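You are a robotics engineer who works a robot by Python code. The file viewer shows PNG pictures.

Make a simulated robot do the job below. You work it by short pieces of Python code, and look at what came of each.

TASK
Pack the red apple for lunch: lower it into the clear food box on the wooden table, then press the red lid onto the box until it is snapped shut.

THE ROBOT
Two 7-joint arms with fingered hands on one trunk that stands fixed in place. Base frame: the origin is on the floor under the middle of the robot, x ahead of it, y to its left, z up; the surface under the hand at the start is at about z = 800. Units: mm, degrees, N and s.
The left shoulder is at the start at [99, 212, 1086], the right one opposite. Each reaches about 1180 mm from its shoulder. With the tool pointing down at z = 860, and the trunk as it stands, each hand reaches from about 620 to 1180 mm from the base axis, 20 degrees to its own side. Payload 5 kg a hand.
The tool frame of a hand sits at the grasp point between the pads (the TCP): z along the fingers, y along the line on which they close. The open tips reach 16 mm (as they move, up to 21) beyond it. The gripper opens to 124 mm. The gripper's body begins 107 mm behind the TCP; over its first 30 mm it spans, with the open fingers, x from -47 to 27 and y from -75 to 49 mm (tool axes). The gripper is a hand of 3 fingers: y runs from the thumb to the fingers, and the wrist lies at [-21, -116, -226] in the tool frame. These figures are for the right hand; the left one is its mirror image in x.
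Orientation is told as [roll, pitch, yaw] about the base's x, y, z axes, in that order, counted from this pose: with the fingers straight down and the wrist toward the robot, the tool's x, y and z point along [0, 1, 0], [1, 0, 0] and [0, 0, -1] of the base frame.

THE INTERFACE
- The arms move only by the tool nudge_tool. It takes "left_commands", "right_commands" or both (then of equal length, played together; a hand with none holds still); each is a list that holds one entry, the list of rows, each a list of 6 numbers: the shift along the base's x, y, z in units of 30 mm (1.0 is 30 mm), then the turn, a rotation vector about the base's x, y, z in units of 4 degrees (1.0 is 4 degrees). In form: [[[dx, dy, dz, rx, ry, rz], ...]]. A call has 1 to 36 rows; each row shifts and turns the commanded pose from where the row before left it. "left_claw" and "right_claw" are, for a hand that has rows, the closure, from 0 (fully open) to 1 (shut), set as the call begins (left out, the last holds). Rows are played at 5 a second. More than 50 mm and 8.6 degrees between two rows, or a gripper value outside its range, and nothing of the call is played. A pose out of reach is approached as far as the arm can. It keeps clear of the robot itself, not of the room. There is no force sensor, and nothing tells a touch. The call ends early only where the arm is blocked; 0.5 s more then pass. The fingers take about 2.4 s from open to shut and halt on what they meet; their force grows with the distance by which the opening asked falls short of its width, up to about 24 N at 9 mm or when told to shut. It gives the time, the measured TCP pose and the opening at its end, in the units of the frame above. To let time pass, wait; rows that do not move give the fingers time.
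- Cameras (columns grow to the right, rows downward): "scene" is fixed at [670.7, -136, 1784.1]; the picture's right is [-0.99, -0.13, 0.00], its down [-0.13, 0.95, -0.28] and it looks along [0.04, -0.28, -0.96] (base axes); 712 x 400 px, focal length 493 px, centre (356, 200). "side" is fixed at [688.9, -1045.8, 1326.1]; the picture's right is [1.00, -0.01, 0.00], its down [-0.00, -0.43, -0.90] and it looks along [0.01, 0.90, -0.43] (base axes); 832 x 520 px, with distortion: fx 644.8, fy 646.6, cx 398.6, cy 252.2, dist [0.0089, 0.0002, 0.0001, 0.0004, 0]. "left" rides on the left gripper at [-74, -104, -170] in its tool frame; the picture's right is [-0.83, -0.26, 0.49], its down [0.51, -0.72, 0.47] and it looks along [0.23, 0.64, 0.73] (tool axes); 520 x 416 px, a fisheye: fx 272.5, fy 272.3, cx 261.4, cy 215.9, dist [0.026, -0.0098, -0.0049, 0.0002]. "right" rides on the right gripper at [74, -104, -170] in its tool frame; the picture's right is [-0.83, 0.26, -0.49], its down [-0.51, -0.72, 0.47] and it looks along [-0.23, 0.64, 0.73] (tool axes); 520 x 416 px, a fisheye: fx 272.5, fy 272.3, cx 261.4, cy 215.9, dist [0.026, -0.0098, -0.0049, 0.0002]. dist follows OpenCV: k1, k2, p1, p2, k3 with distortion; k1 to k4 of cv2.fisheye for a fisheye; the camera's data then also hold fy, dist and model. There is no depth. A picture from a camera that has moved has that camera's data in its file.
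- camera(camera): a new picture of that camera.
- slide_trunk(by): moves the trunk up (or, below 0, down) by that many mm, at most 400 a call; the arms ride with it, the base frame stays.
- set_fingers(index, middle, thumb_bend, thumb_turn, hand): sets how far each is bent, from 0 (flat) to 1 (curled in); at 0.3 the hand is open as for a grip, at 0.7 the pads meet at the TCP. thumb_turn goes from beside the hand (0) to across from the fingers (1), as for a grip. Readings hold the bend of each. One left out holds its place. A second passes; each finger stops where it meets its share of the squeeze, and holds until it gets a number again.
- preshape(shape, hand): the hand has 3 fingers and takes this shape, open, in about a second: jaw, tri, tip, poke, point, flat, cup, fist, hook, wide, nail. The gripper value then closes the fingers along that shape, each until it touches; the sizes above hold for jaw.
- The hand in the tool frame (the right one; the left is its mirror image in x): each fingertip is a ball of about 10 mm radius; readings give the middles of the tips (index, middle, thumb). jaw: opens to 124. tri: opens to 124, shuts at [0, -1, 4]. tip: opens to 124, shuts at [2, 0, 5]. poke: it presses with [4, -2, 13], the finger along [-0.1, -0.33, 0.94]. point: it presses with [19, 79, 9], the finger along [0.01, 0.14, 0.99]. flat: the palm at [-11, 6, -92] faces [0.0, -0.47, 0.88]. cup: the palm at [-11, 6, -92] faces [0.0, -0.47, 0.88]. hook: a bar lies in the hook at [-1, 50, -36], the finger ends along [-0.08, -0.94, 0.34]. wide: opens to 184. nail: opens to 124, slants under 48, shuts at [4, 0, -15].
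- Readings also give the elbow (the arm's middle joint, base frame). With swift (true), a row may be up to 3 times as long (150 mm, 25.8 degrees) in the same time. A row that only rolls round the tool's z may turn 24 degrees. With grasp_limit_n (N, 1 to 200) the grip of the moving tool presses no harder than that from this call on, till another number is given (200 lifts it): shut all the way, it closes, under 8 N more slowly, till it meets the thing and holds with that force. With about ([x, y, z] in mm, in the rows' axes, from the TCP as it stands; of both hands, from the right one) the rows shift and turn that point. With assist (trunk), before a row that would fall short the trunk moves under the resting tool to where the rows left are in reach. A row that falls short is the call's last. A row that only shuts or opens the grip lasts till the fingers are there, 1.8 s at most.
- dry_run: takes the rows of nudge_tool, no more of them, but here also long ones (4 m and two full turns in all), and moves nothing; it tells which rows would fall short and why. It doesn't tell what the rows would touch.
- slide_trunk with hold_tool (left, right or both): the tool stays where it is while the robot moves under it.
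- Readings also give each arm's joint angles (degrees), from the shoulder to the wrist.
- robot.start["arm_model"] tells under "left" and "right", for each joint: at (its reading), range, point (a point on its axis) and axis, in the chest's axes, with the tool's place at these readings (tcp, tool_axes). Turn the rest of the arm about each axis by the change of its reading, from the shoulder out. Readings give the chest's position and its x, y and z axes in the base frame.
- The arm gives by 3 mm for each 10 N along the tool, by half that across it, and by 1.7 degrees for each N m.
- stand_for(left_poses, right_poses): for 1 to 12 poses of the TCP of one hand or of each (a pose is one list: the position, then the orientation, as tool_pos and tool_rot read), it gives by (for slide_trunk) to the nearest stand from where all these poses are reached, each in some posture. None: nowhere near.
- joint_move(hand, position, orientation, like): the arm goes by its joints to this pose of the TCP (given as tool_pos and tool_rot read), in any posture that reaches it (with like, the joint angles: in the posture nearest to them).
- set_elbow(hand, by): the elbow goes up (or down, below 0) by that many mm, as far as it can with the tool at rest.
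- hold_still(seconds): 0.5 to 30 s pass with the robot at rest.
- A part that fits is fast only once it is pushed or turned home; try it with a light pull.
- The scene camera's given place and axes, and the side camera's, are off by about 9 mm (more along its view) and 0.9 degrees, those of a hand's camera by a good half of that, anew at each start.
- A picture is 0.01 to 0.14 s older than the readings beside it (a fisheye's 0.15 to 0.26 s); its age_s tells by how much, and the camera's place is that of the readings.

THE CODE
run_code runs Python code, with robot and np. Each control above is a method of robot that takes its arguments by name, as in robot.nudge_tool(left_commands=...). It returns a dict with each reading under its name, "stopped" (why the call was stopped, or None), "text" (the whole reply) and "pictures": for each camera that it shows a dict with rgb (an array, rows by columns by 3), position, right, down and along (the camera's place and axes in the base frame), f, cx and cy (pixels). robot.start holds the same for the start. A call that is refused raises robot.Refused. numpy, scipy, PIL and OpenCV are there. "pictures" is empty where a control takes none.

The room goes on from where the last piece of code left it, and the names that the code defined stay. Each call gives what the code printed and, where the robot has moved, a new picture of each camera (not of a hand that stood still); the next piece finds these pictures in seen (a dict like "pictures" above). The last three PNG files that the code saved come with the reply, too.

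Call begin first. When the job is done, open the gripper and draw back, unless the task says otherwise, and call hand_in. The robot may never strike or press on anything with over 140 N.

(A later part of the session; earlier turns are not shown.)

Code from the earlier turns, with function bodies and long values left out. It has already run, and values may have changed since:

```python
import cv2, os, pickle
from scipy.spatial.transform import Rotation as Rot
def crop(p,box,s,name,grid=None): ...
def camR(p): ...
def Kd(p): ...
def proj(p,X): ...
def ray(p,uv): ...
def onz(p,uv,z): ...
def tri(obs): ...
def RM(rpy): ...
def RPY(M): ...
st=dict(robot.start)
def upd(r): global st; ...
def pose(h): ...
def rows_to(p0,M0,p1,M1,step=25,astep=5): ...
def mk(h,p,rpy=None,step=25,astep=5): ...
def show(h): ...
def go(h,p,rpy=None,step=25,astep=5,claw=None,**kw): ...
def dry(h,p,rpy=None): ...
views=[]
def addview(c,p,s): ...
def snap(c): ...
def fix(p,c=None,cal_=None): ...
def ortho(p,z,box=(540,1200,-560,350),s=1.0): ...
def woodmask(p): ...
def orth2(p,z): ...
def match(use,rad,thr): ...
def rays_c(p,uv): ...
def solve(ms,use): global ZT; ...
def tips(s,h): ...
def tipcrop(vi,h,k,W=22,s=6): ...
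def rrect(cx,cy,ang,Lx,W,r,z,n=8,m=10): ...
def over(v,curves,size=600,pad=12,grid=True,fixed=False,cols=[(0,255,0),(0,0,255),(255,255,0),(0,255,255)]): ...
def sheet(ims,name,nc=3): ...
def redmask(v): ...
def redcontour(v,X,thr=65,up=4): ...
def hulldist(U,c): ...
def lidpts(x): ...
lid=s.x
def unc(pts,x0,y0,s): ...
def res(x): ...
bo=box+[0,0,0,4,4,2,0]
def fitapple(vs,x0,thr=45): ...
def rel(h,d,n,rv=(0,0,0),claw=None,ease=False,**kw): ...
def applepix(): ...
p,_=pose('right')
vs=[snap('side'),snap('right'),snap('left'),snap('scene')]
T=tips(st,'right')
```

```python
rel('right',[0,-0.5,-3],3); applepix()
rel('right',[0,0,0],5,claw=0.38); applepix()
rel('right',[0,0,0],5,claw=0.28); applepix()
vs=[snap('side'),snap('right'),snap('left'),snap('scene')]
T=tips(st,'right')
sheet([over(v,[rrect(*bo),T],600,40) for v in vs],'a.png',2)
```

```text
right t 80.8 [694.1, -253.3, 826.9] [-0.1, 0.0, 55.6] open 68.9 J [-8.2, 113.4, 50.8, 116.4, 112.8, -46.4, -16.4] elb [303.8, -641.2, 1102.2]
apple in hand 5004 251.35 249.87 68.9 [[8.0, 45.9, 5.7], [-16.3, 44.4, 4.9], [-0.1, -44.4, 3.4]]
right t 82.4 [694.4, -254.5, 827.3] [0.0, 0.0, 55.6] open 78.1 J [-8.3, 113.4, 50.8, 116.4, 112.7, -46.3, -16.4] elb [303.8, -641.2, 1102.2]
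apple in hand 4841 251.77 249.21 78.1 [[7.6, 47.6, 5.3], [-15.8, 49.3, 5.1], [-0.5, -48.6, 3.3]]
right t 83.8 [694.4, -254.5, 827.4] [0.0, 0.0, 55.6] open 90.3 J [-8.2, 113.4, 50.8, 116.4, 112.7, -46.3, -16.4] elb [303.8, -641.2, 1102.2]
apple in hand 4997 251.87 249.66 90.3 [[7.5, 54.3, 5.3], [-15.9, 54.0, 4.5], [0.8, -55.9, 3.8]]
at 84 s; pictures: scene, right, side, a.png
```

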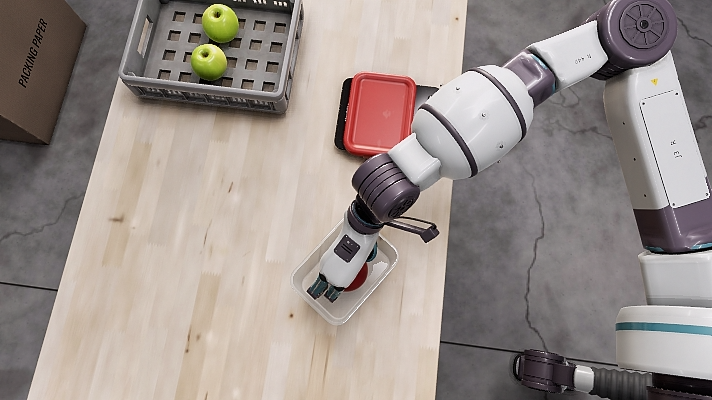

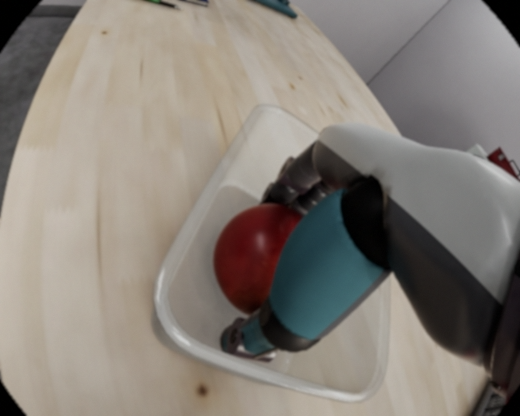

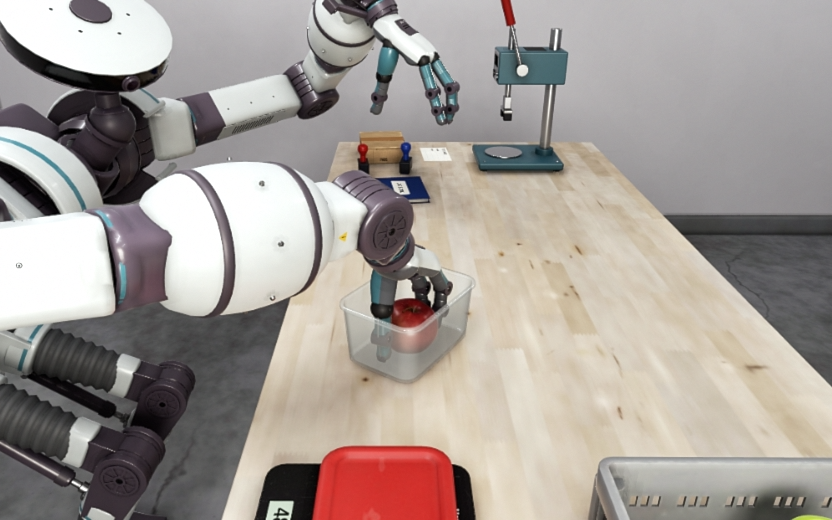

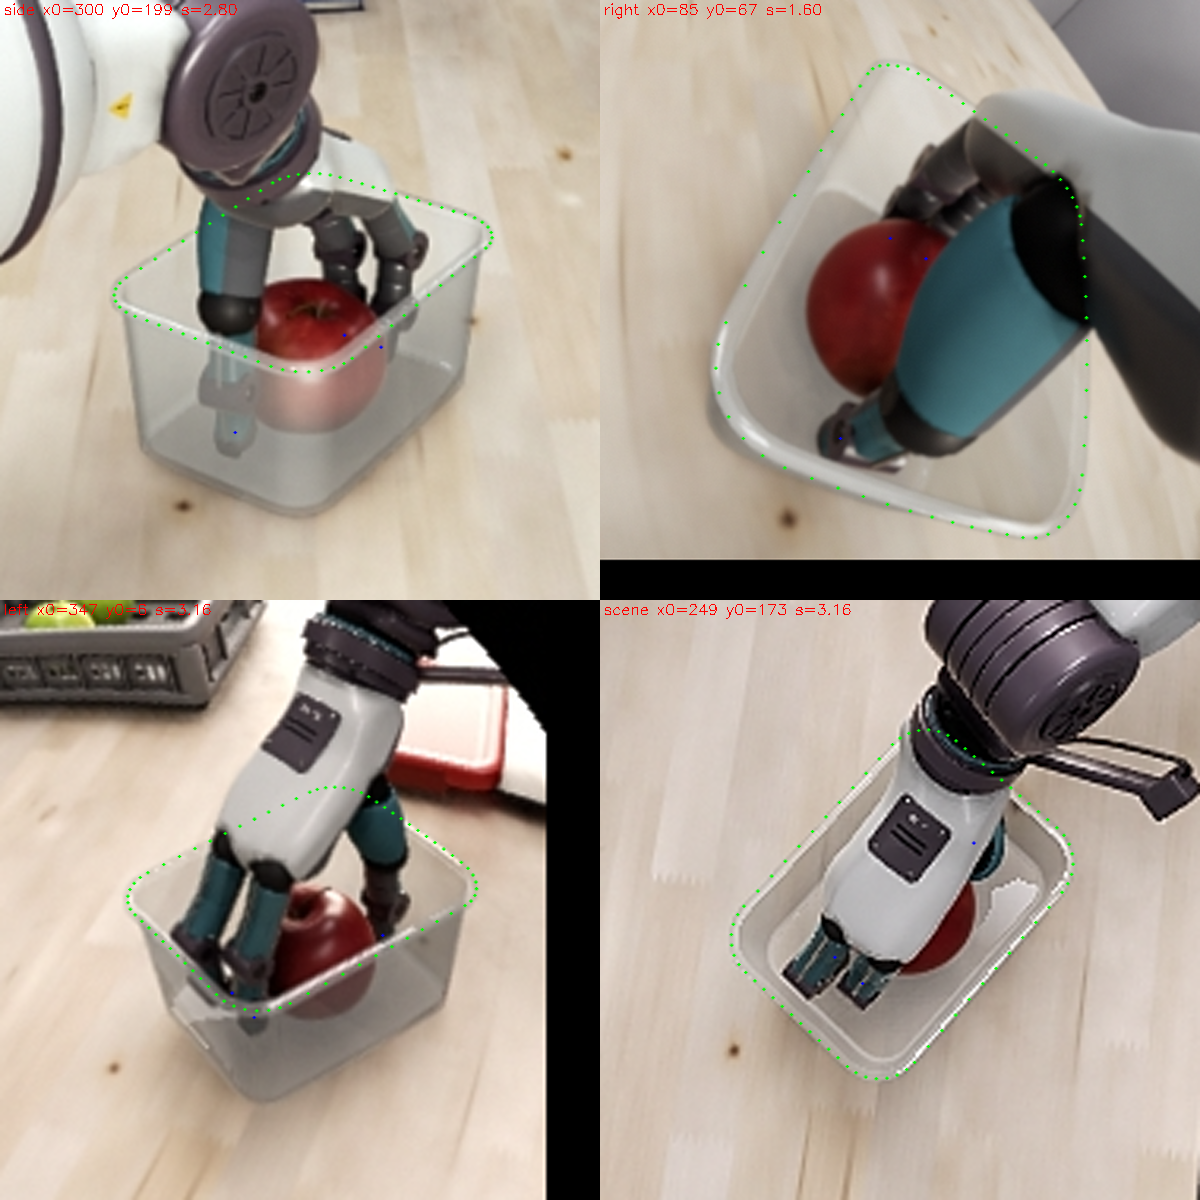

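```python
rel('right',[1,1.5,25],5)
rel('right',[0,0,125],12,ease=True)
go('right',[670,-589,960],[0,0,0],step=20)
r=upd(robot.preshape(shape='wide',hand='right')); print(r['text'])
for cl in (0.0,0.1,0.2,0.3,0.1):
    upd(robot.nudge_tool(right_commands=[[[0]*6]*4],right_claw=cl)); print(cl,st['right_opening'],st['right_fingertips'],st['right_bend'])
```

```text
right t 85.2 [695.8, -252.2, 850.4] [0.0, 0.0, 55.6] open 90.3 J [-8.1, 113.6, 53.3, 115.7, 113.7, -48.7, -16.0] elb [304.4, -636.8, 1109.7]
right t 87.9 [697.3, -253.4, 975.6] [-0.1, 0.0, 55.6] open 90.3 J [-0.1, 116.4, 57.8, 110.1, 122.5, -59.1, -16.3] elb [301.6, -623.9, 1149.0]
right t 91.6 [669.4, -587.5, 962.2] [0.3, -0.3, 0.1] open 90.3 J [15.7, 90.3, 50.9, 104.9, 87.3, -78.4, 15.5] elb [157.1, -688.5, 1002.7]
time: 92.5
left_tool_pos: [702.0, 150.4, 1050.2]
left_tool_rot: [0.3, -0.1, -29.9]
left_opening: 123.9
left_shape: jaw
left_bend: [0.3, 0.3, 0.3, 0.97]
left_fingertips: [[-8.9, 71.0, 4.6], [15.9, 72.4, 5.1], [0.6, -72.6, 1.6]]
left_joint angles: [132.9, 48.4, -52.3, 113.1, 85.1, -94.8, 32.6]
left_elbow: [463.4, 550.7, 1014.6]
right_tool_pos: [668.4, -585.3, 961.9]
right_tool_rot: [0.2, -0.1, 0.2]
right_opening: 178.5
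right_shape: wide
right_bend: [0.15, 0.17, 0.0, 1.0]
right_fingertips: [[7.8, 101.2, -19.2], [-15.5, 102.0, -17.4], [-0.8, -102.6, -16.8]]
right_joint angles: [15.7, 90.4, 50.9, 105.0, 87.2, -78.5, 15.5]
right_elbow: [157.1, -688.5, 1002.7]
trunk travel left (down, up): [-175.0, 388.0]
chest position: [111.1, 0.2, 995.8]
chest axes: [[0.751, 0.0, -0.6603], [0.0, 1.0, 0.0], [0.6603, 0.0, 0.751]]
0.0 183.6 [[9.0, 101.3, -19.5], [-16.3, 100.9, -17.4], [0.4, -102.4, -19.4]] [0.14, 0.16, 0.0, 1.0]
0.1 165.7 [[8.0, 91.5, -9.7], [-15.2, 92.0, -9.6], [0.6, -93.1, -11.3]] [0.2, 0.21, 0.0, 1.0]
0.2 146.3 [[8.4, 81.8, -3.6], [-15.5, 83.9, -2.4], [0.0, -83.7, -4.8]] [0.26, 0.25, 0.01, 0.99]
0.3 127.9 [[8.1, 73.3, 3.0], [-15.0, 74.2, 4.3], [0.7, -73.5, 1.0]] [0.3, 0.29, 0.34, 0.97]
0.1 167.1 [[9.5, 92.1, -11.6], [-14.8, 92.1, -8.7], [0.1, -94.4, -10.0]] [0.21, 0.21, 0.0, 1.0]
at 101 s; pictures: scene, right, side
```

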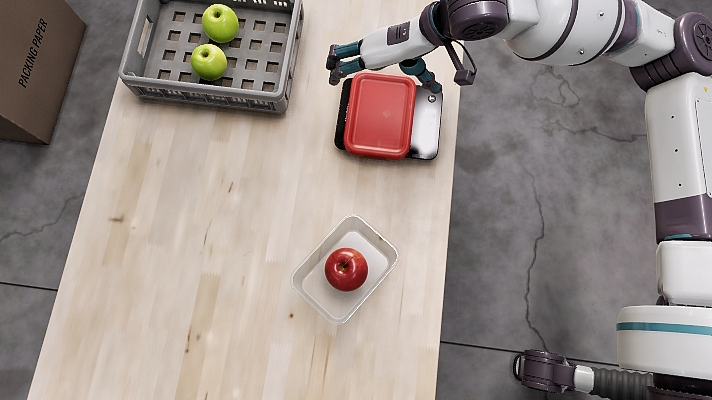

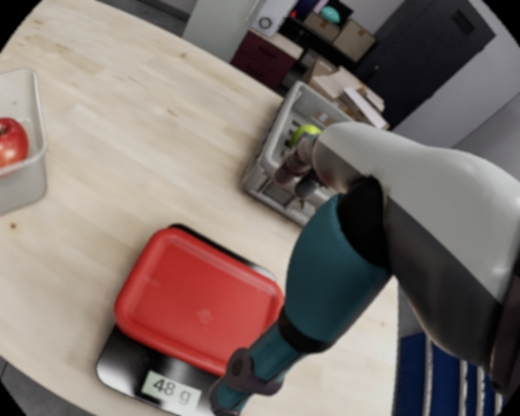

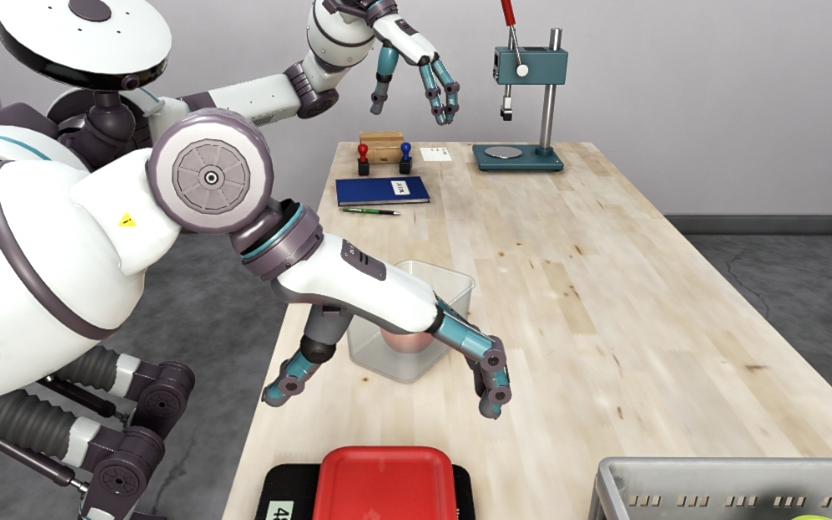

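```python
vr=snap('right'); vsd=snap('side'); vsc=snap('scene')
crop(views[13],(60,280,220,400),7,'a.png',10)
crop(vsd,(240,360,540,520),4,'b.png',10)
crop(vr,(80,210,300,416),5,'c.png',10)
print(tri([(fix(views[5]),(431.2,98)),(fix(views[13]),(170,366)),(fix(views[17]),(230,386)),(fix(views[7]),(428,48))]))
print('mark',tri([(fix(views[5]),(386,113)),(fix(views[3]),(371,515)),(fix(views[13]),(160.5,286)),(fix(views[17]),(180,306)),(fix(views[4]),(479.5,106.5))]))
```

```text
(array([ 564.6 , -646.38,  821.69]), [array([ 0.3, -0.4]), array([ 0.5, -1. ]), array([-0.4, -1.2]), array([1.1, 0.1])])
mark (array([ 656.96, -591.08,  833.49]), [array([0.3, 0.5]), array([-0.6,  0.8]), array([ 0.6, -1.4]), array([0.2, 0.2]), array([ 0.1, -0.1])])
at 101 s; pictures: a.png, b.png, c.png
```

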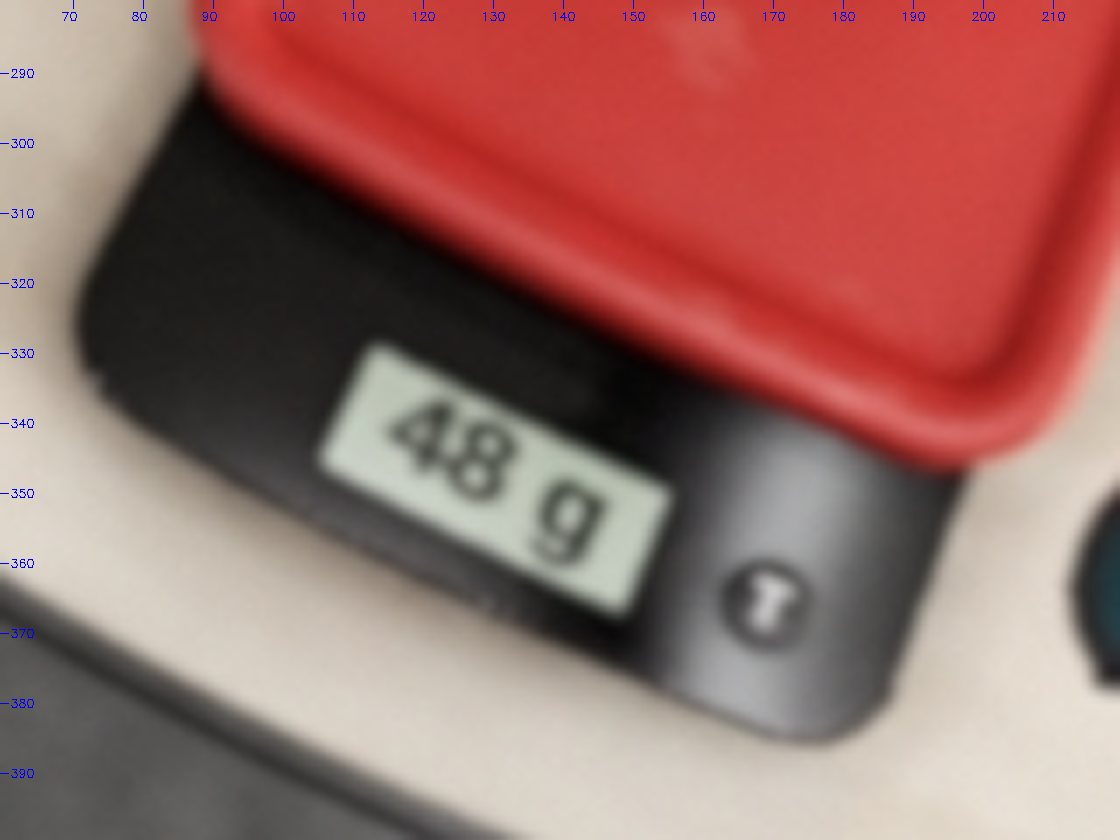

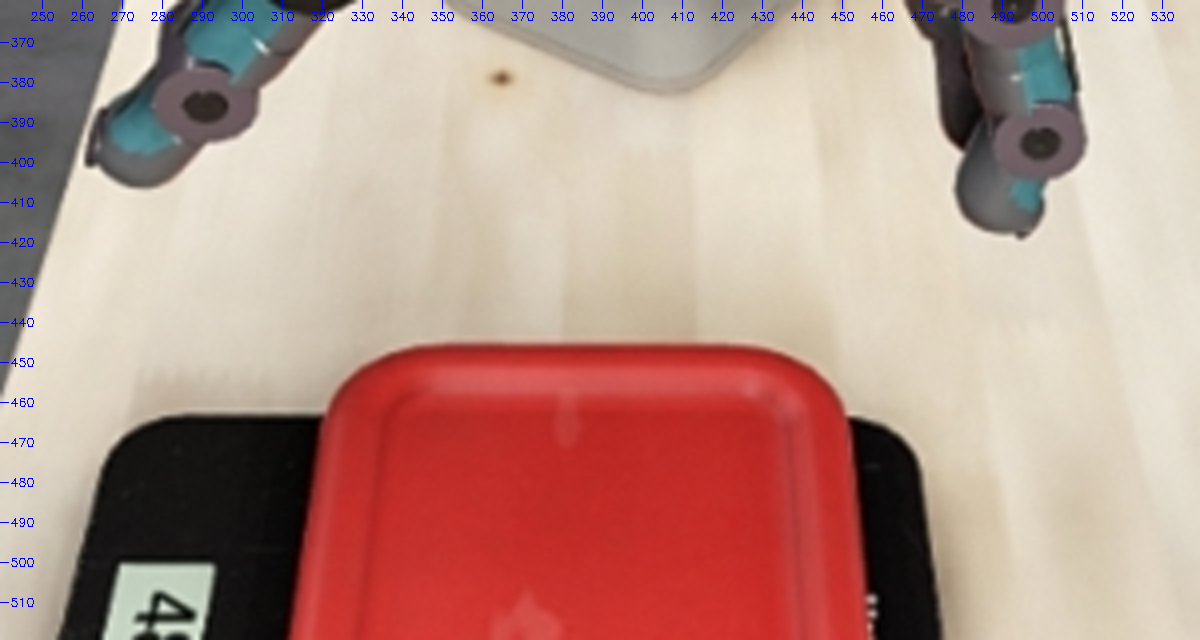

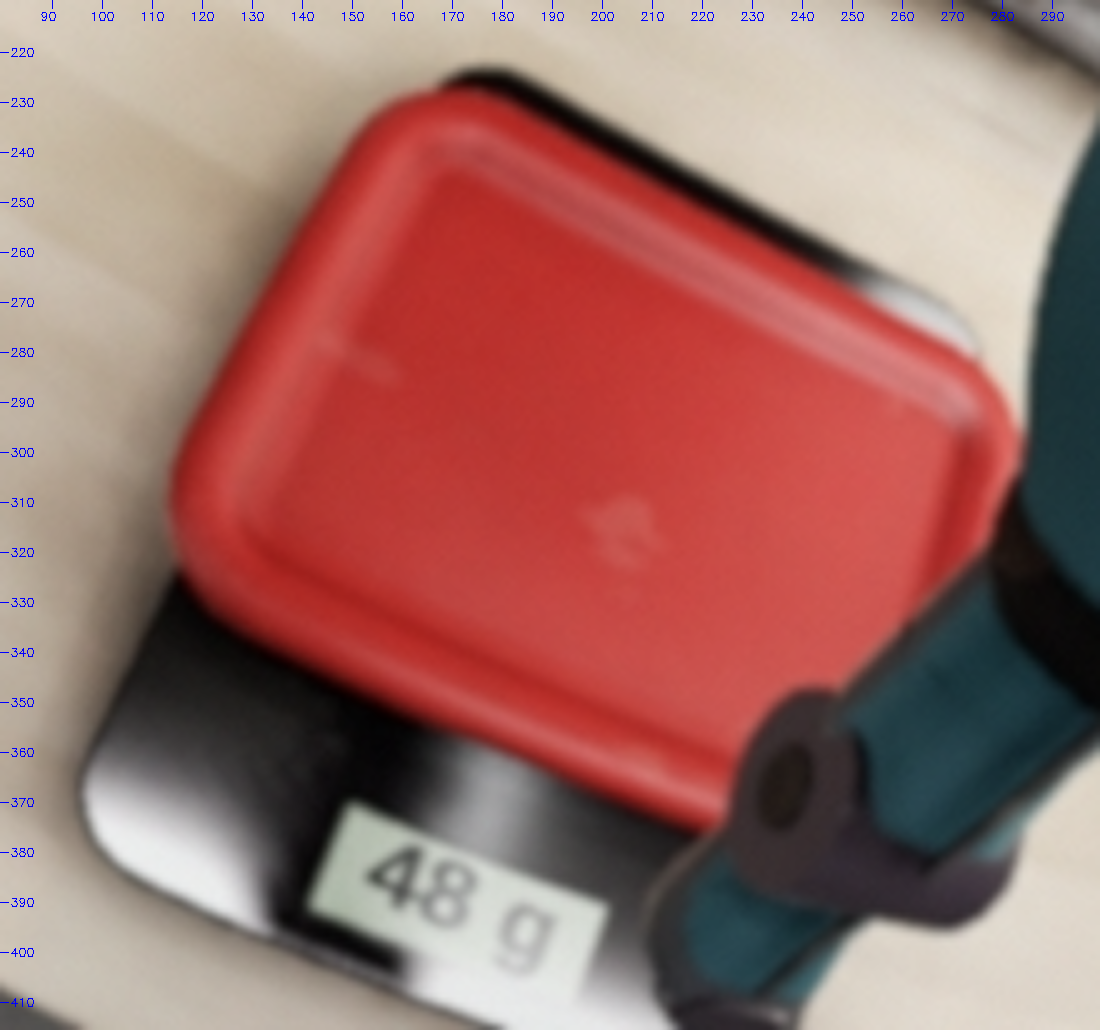

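```python
ims=[]
def prof(tag):
    v=snap('side'); T=np.array(st['right_fingertips']); m=(T[0]+T[1])/2-T[2]
    print(tag,st['right_opening'],st['right_fingertips'],st['right_bend'],'span',np.hypot(m[1],m[2]).round(1),'tilt',np.degrees(np.arctan2(m[2],m[1])).round(1))
    # rectify onto the plane y = tcp y
    p,_=pose('right'); xs=np.arange(p[0]-130,p[0]+140,.4); zs=np.arange(p[2]+110,p[2]-25,-.4)
    X,Z=np.meshgrid(xs,zs); uv=proj(fix(v),np.c_[X.ravel(),np.full(X.size,p[1]-5),Z.ravel()]).astype(np.float32)
    im=cv2.remap(v['rgb'],uv[:,0].reshape(X.shape),uv[:,1].reshape(X.shape),cv2.INTER_CUBIC)
    cv2.putText(im,tag,(3,14),0,.5,(255,0,0),1); ims.append(im)
upd(robot.nudge_tool(right_commands=[[[0]*6]*4],right_claw=0.235)); prof('wide .235')
for f,t in [(0.22,0.3),(0.18,0.38),(0.14,0.45),(0.18,0.3),(0.1,0.38)]:
    upd(robot.set_fingers(index=f,middle=f+.005,thumb_bend=t,hand='right')); prof(f'{f} {t}')
sheet(ims,'a.png',2)
```

```text
wide .235 139.9 [[8.0, 79.1, -1.5], [-15.3, 80.2, 0.3], [-0.4, -81.0, -2.1]] [0.27, 0.27, 0.13, 0.97] span 160.7 tilt 0.5
0.22 0.3 137.8 [[9.0, 81.1, 0.2], [-14.0, 88.8, 2.7], [-0.8, -72.5, 1.9]] [0.24, 0.22, 0.34, 0.98] span 157.5 tilt -0.2
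0.18 0.38 148.9 [[11.3, 91.1, -5.5], [-15.7, 97.2, -0.9], [-0.8, -72.5, 1.9]] [0.18, 0.18, 0.16, 1.0] span 166.7 tilt -1.8
0.14 0.45 149.2 [[12.4, 91.7, -5.7], [-15.9, 104.8, -4.1], [1.1, -71.4, 2.3]] [0.17, 0.14, 0.13, 1.0] span 169.8 tilt -2.4
0.18 0.3 149.1 [[10.3, 92.0, -6.7], [-15.8, 97.3, -0.8], [0.0, -72.4, 2.3]] [0.18, 0.18, 0.33, 0.98] span 167.2 tilt -2.1
0.1 0.38 163.6 [[13.0, 104.2, -16.3], [-16.7, 113.8, -8.8], [2.4, -71.2, 1.3]] [0.11, 0.1, 0.31, 0.98] span 180.7 tilt -4.4
at 108 s; pictures: scene, right, side, a.png
```

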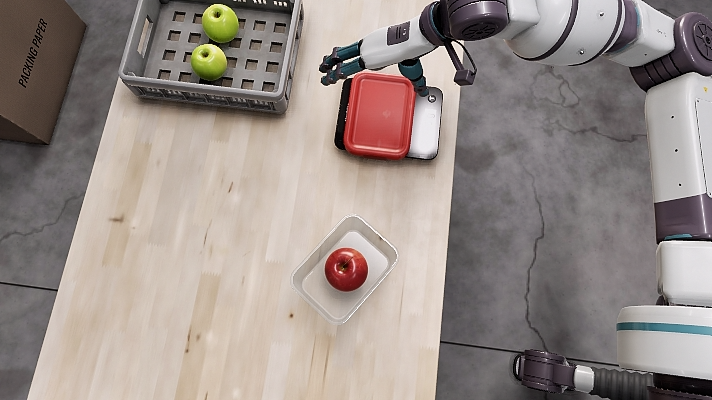

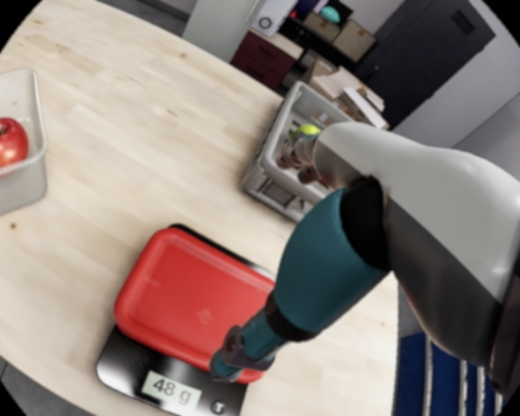

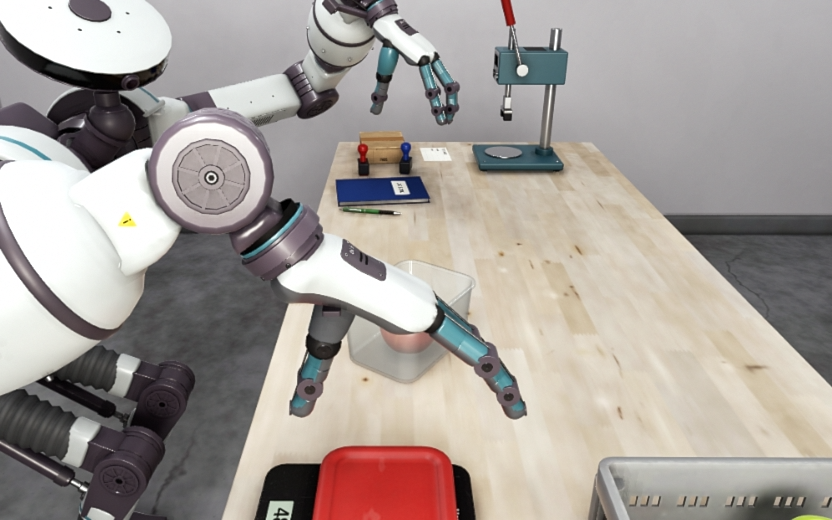

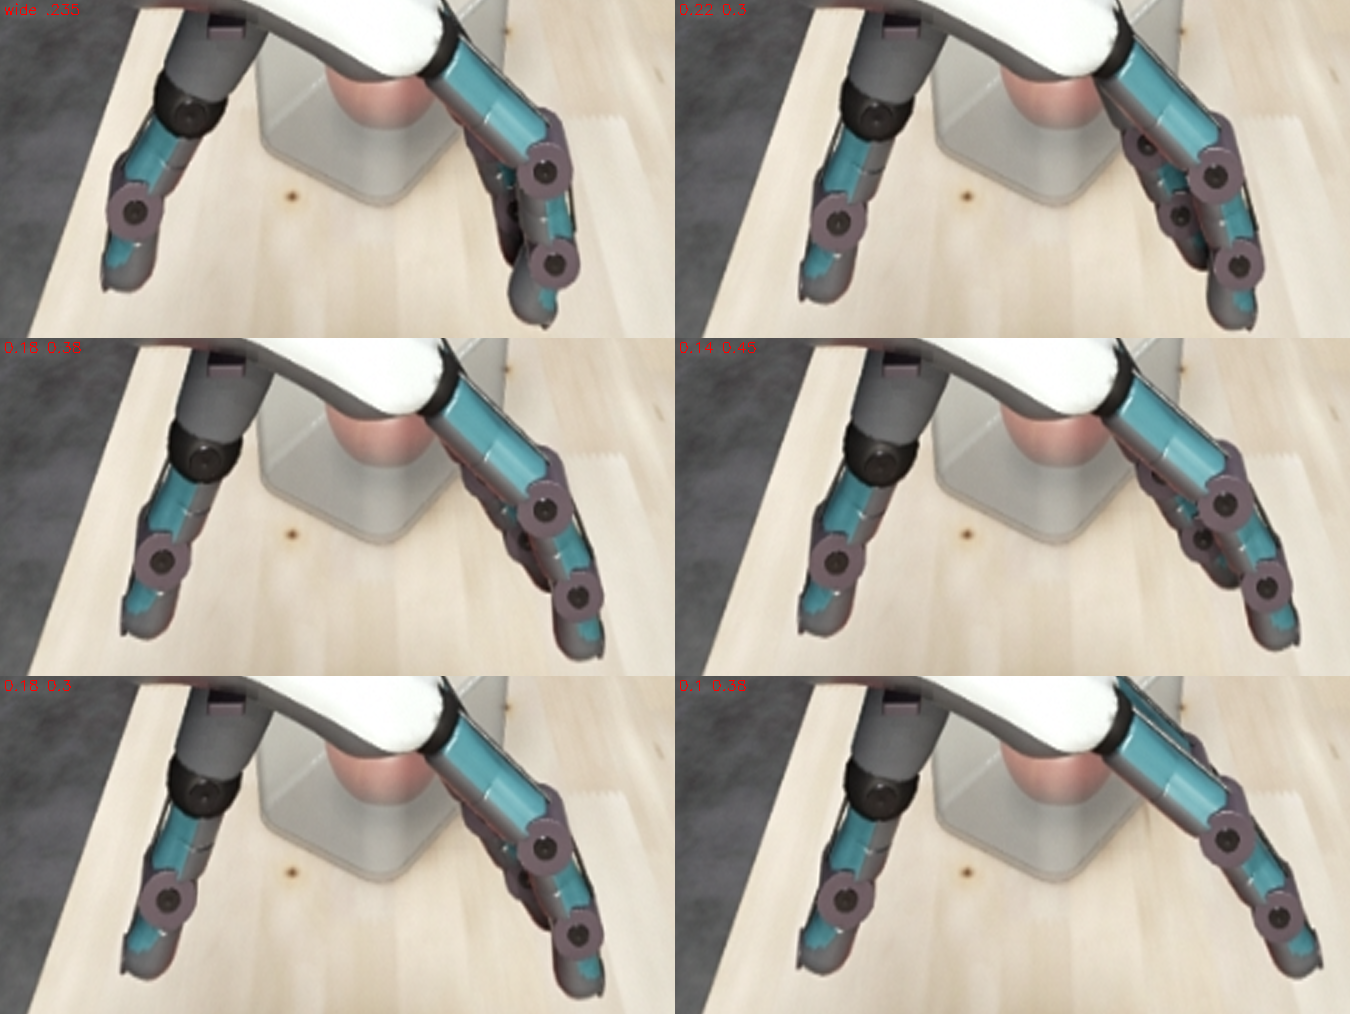

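```python
upd(robot.preshape(shape='wide',hand='right'))
upd(robot.nudge_tool(right_commands=[[[0]*6]*4],right_claw=0.11,grasp_limit_n=12)); print(st['right_opening'],st['right_fingertips'])
def fine(h,p,rpy,n=3,gain=0.7,tol=0.6,atol=0.25):
    for i in range(n):
        p0,M0=pose(h); dp=np.array(p,float)-p0; rv=Rot.from_matrix(RM(rpy)@M0.T).as_rotvec(degrees=True)
        if np.abs(dp).max()<tol and np.abs(rv).max()<atol: break
        rel(h,dp*gain,2,rv*gain)
go('right',[670.8,-588,860],[0,0,0],step=12)
fine('right',[670.8,-588,860],[0,0,0])
rel('right',[0,0,-22],6); fine('right',[670.8,-588,836],[0,0,0])
vs=[snap('side'),snap('right'),snap('left'),snap('scene')]
T=tips(st,'right'); print(T)
sheet([over(v,lidpts(lid)[:2]+[T],600,20) for v in vs],'a.png',2)
```

```text
163.1 [[8.9, 90.9, -9.7], [-16.0, 92.6, -7.4], [-0.1, -93.2, -9.2]]
right t 113.8 [671.6, -592.3, 861.3] [-0.4, -0.2, 0.1] open 163.2 J [12.6, 84.8, 45.3, 108.6, 80.8, -71.3, 15.4] elb [139.6, -689.0, 956.7]
right t 114.6 [669.6, -588.6, 859.1] [0.0, 0.0, 0.1] open 163.2 J [12.6, 84.7, 45.2, 108.8, 81.0, -71.1, 15.8] elb [139.6, -689.0, 956.7]
right t 115.2 [670.9, -587.4, 860.1] [0.1, 0.0, 0.1] open 163.2 J [12.5, 84.9, 45.1, 108.9, 81.0, -71.0, 16.0] elb [138.7, -691.7, 956.5]
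right t 115.9 [670.6, -587.6, 858.5] [0.1, 0.0, -0.4] open 163.2 J [12.6, 84.9, 45.1, 108.9, 80.7, -71.1, 16.5] elb [139.0, -688.1, 955.7]
right t 117.4 [671.7, -587.4, 836.4] [0.1, 0.0, -0.4] open 163.2 J [11.8, 83.8, 43.7, 109.5, 79.3, -69.3, 16.7] elb [132.0, -687.1, 947.1]
right t 118.1 [671.7, -587.2, 836.5] [0.0, -0.1, 0.1] open 163.2 J [11.8, 83.8, 43.7, 109.4, 79.6, -69.2, 16.1] elb [132.0, -687.1, 947.1]
right t 118.9 [669.3, -588.0, 834.8] [0.1, -0.1, 0.1] open 163.2 J [11.9, 83.5, 43.7, 109.5, 79.5, -69.4, 15.9] elb [133.1, -691.0, 946.7]
right t 119.4 [670.3, -588.2, 837.3] [0.1, -0.1, 0.1] open 163.2 J [11.9, 83.9, 43.6, 109.3, 79.7, -69.3, 16.0] elb [133.1, -691.7, 949.4]
[[ 761.17 -579.16  847.17]
 [ 762.91 -604.05  844.83]
 [ 577.08 -588.48  846.34]]
at 119 s; pictures: scene, right, side, a.png
```

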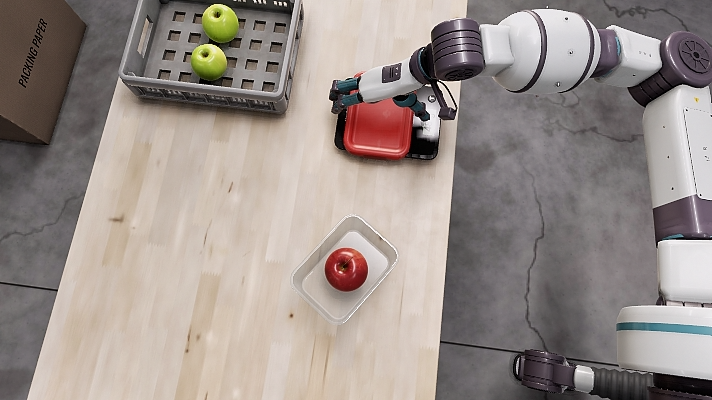

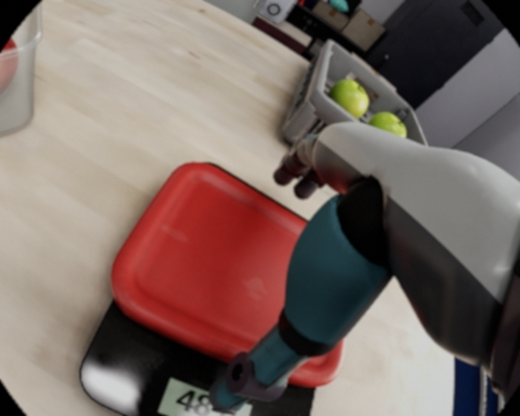

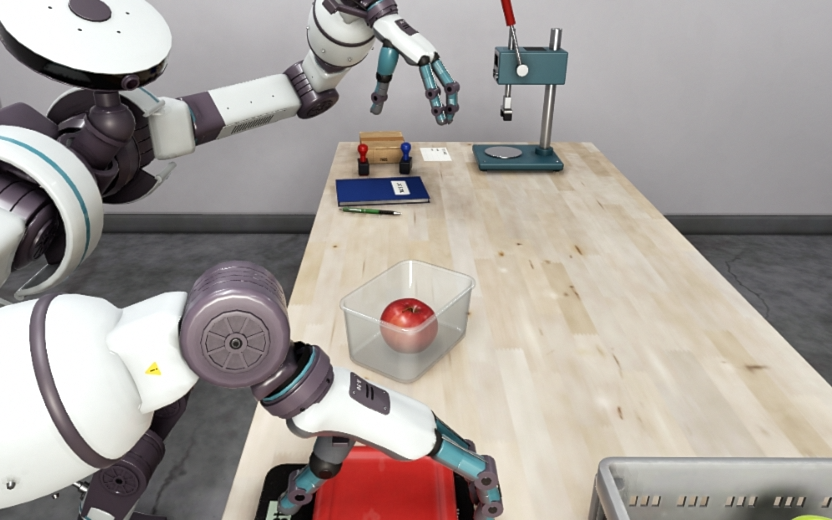

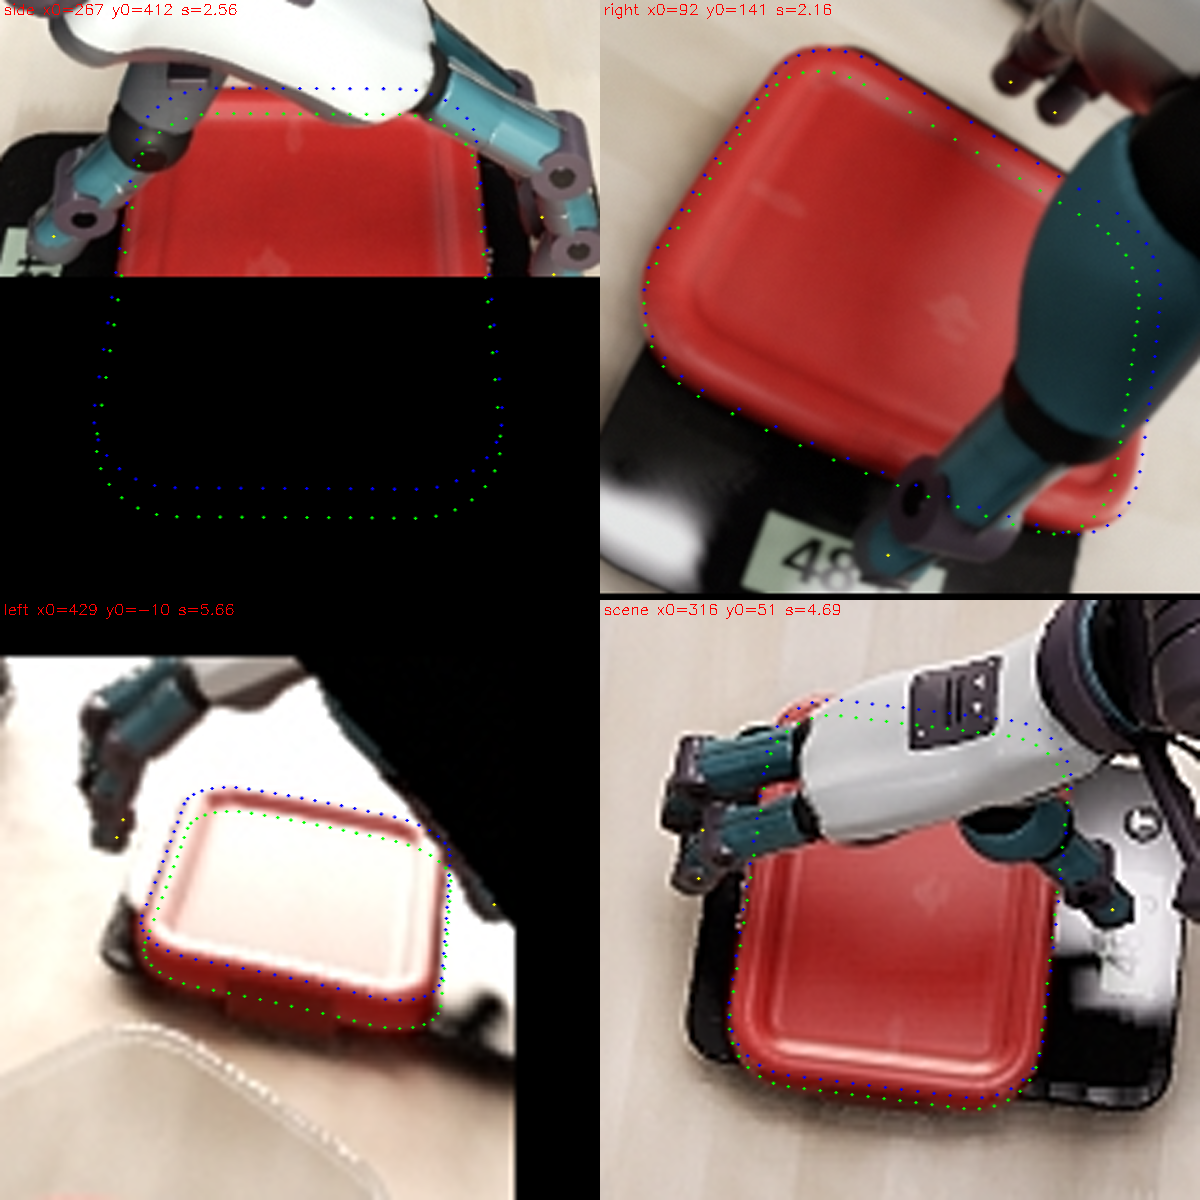

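```python
rel('right',[0.3,0,-6.3],4)
ims=[]
for cl in (0.17,0.21):
    rel('right',[0,0,0],4,claw=cl); print(tips(st,'right')); v=snap('right'); ims.append(cv2.resize(v['rgb'][130:416,70:370],None,fx=2.2,fy=2.2,interpolation=cv2.INTER_CUBIC))
sheet(ims,'a.png',2)
crop(snap('side'),(240,400,540,520),4,'b.png',10);
```

```text
right t 120.6 [671.8, -590.3, 829.7] [0.0, 0.3, 0.1] open 163.2 J [11.6, 84.1, 43.0, 109.1, 79.7, -68.8, 16.0] elb [134.0, -688.7, 949.8]
right t 122.3 [671.8, -590.2, 829.7] [0.0, 0.3, 0.1] open 152.2 J [11.6, 84.2, 43.0, 109.1, 79.7, -68.8, 16.0] elb [134.0, -688.7, 949.8]
[[ 756.81 -582.15  833.95]
 [ 757.95 -605.85  833.35]
 [ 585.43 -590.15  835.35]]
right t 123.9 [671.8, -590.2, 829.7] [0.0, 0.3, 0.1] open 144.7 J [11.6, 84.2, 43.0, 109.1, 79.7, -68.8, 16.0] elb [134.0, -688.7, 949.8]
[[ 753.89 -582.16  830.47]
 [ 753.83 -605.86  830.77]
 [ 588.82 -590.64  834.23]]
at 124 s; pictures: scene, right, side, a.png, b.png
```

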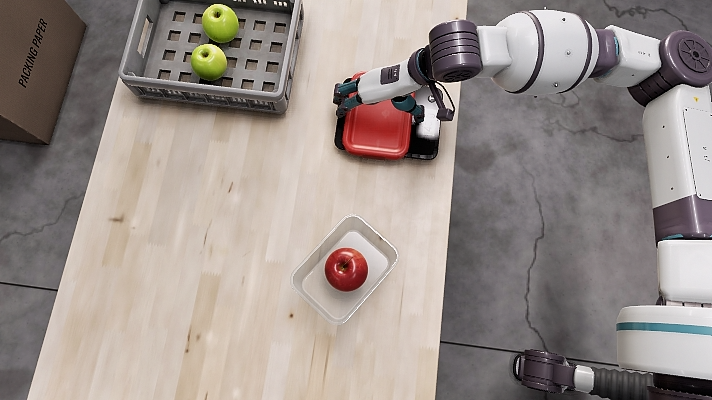

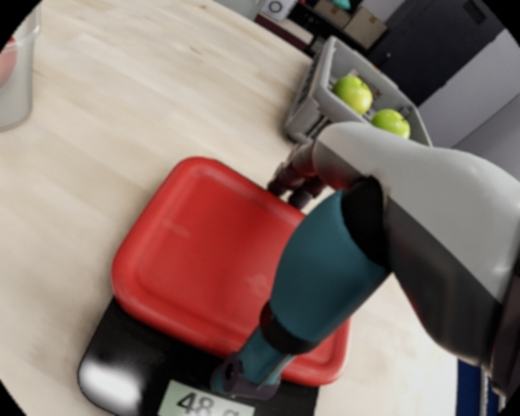

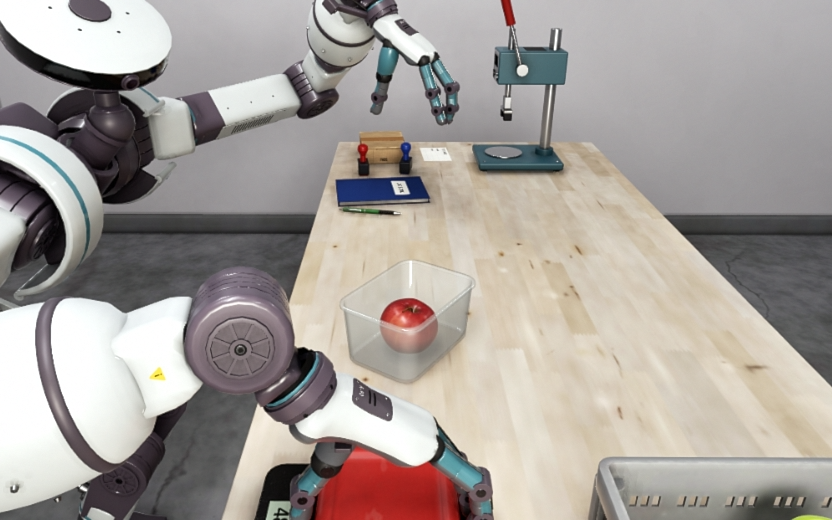

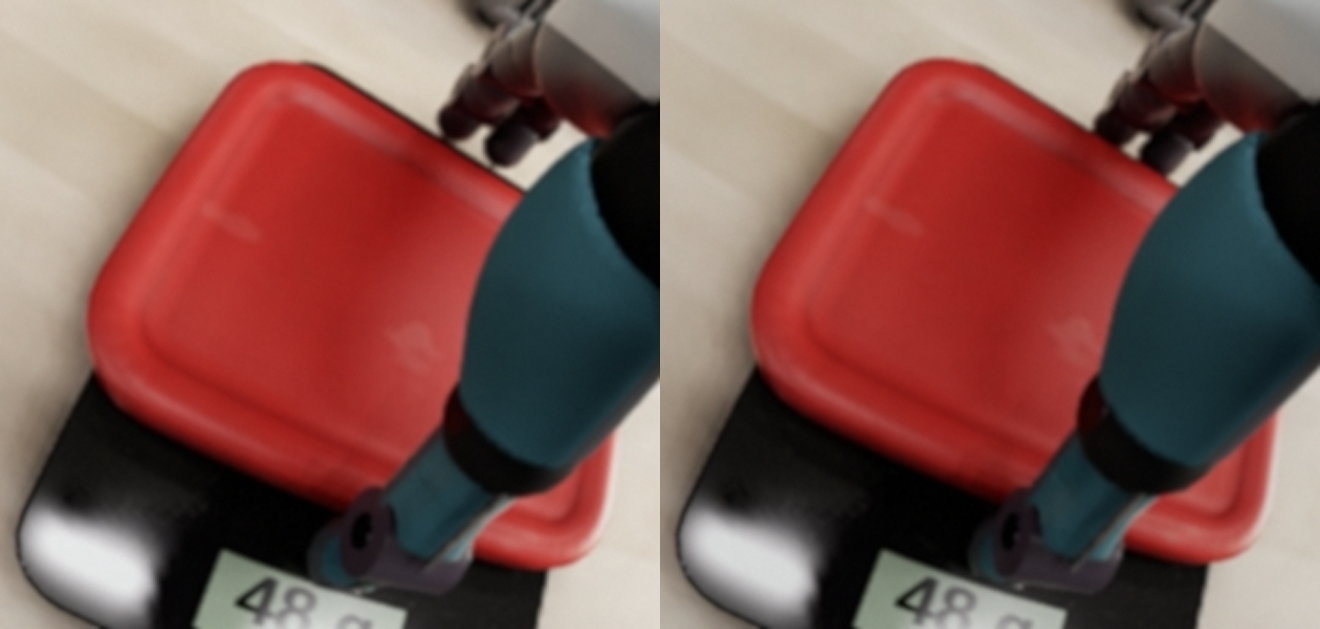

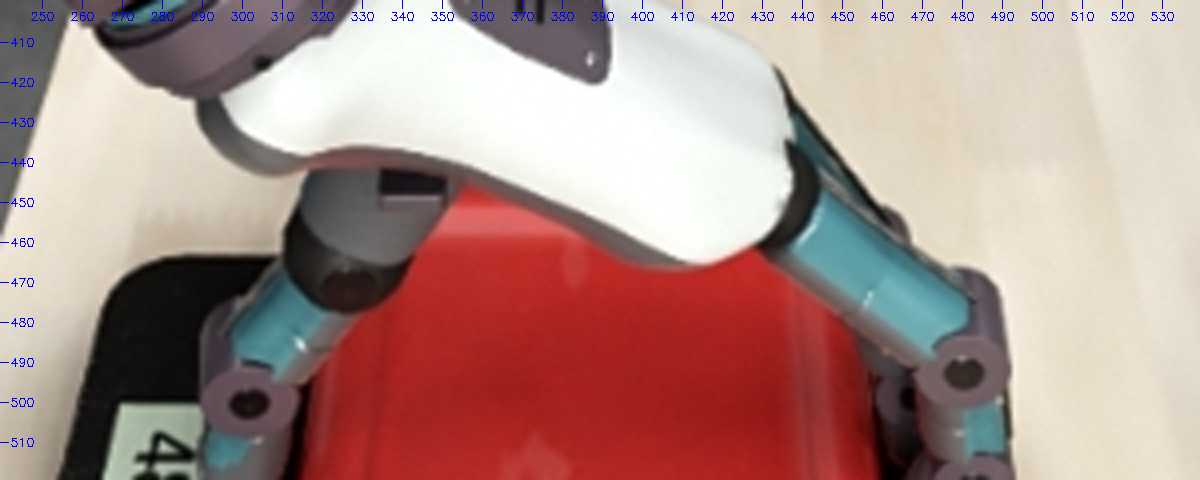

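```python
rel('right',[0,0,-0.3],3,rv=(0,-0.8,0)); print(tips(st,'right'))
ims=[]
for cl in (0.25,0.4):
    rel('right',[0,0,0],5,claw=cl,grasp_limit_n=14); print(tips(st,'right'),st['right_bend']); v=snap('right'); ims.append(cv2.resize(v['rgb'][130:416,70:370],None,fx=2.2,fy=2.2,interpolation=cv2.INTER_CUBIC))
sheet(ims,'a.png',2)
```

```text
right t 124.9 [671.5, -590.7, 829.8] [-0.3, -0.8, 0.1] open 144.7 J [10.0, 83.5, 44.6, 109.8, 78.7, -68.0, 16.2] elb [132.2, -691.8, 948.9]
[[ 752.05 -581.95  832.88]
 [ 753.5  -606.35  832.53]
 [ 588.45 -591.12  832.74]]
right t 127.0 [671.2, -588.2, 831.1] [-0.3, -0.9, 0.1] open 139.3 J [10.0, 83.4, 44.6, 109.8, 78.6, -67.9, 16.2] elb [132.2, -691.8, 948.9]
[[ 749.28 -580.36  832.09]
 [ 749.7  -604.36  833.32]
 [ 591.68 -587.83  831.65]] [0.28, 0.27, 0.14, 0.98]
right t 128.2 [671.1, -588.1, 831.5] [-0.3, -0.7, 0.0] open 137.7 J [10.0, 83.5, 44.6, 109.7, 78.8, -68.1, 16.1] elb [130.9, -690.1, 949.4]
[[ 748.59 -579.6   832.4 ]
 [ 747.9  -604.4   832.12]
 [ 593.   -588.3   830.95]] [0.29, 0.28, 0.38, 0.98]
at 128 s; pictures: scene, right, side, a.png
```

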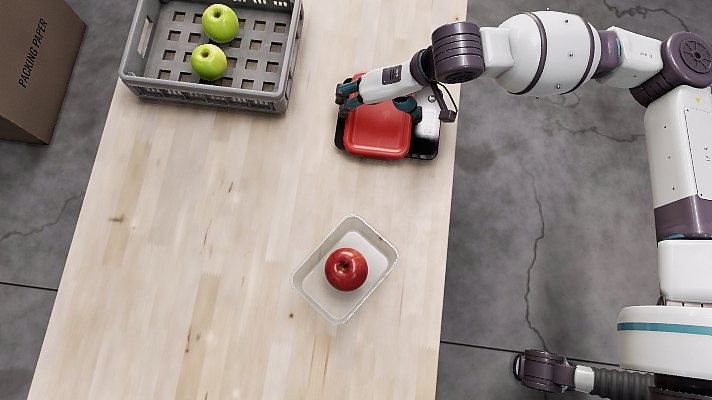

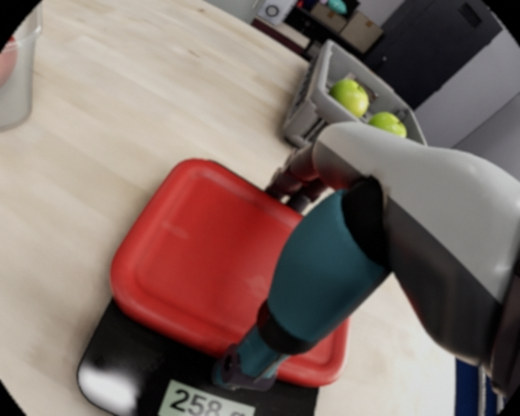

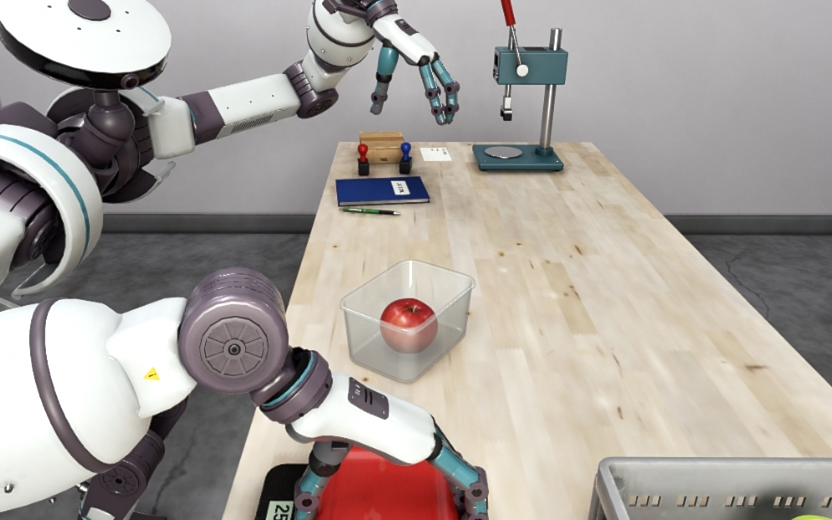

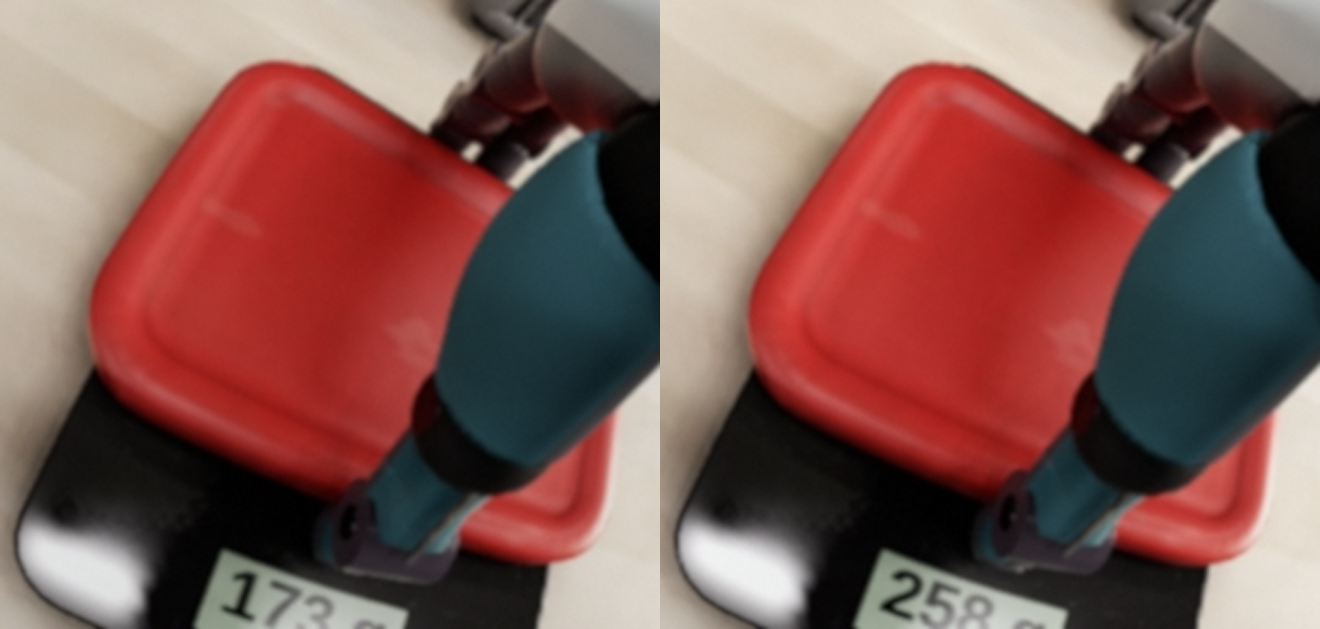

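```python
def lidpix():
    v=snap('right'); m=(redmask(v)>65); m[:120]=0; m[:,:70]=0
    y,x=np.nonzero(m); print('lid in hand',len(x),x.mean().round(2),y.mean().round(2),st['right_opening'],st['right_fingertips']); return v
upd(robot.hold_still(seconds=1)); vgrip=lidpix()
rel('right',[0,0,12],6,ease=True); lidpix()
upd(robot.hold_still(seconds=4)); lidpix()
rel('right',[0,12,0],2); lidpix(); rel('right',[0,-12,0],2); lidpix()
upd(robot.hold_still(seconds=4)); lidpix();
```

```text
lid in hand 26378 211.87 264.76 137.7 [[8.5, 77.5, 0.0], [-16.3, 76.8, 0.4], [-0.2, -78.1, -0.4]]
right t 130.9 [671.8, -587.5, 842.1] [-0.3, -0.7, 0.0] open 137.9 J [10.7, 84.0, 45.1, 109.6, 79.4, -69.0, 16.2] elb [135.7, -690.8, 949.8]
lid in hand 26387 211.93 265.88 137.9 [[8.5, 77.5, 0.0], [-16.3, 76.8, 0.4], [-0.2, -78.1, -0.4]]
lid in hand 26225 210.83 264.44 137.0 [[8.5, 77.5, 0.0], [-15.8, 76.7, 3.3], [-0.2, -78.1, -0.4]]
right t 135.7 [672.3, -576.5, 841.8] [-0.5, -0.8, 0.1] open 136.6 J [10.6, 84.6, 44.7, 110.8, 78.9, -68.7, 18.0] elb [135.4, -691.6, 954.8]
lid in hand 26248 211.79 265.58 136.6 [[8.5, 77.5, 0.0], [-15.8, 76.7, 3.3], [-1.4, -78.2, -0.5]]
right t 136.5 [671.8, -589.4, 842.4] [-0.3, -0.6, 0.0] open 136.6 J [10.9, 84.1, 44.8, 109.5, 79.4, -68.9, 16.2] elb [135.5, -690.2, 950.8]
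lid in hand 26247 210.73 264.69 136.6 [[8.5, 77.5, 0.0], [-15.8, 76.7, 3.3], [-1.4, -78.2, -0.5]]
lid in hand 25774 210.9 263.59 136.5 [[8.2, 78.4, -0.6], [-15.8, 78.3, 1.6], [0.9, -75.6, -0.4]]
at 141 s; pictures: scene, right, side
```

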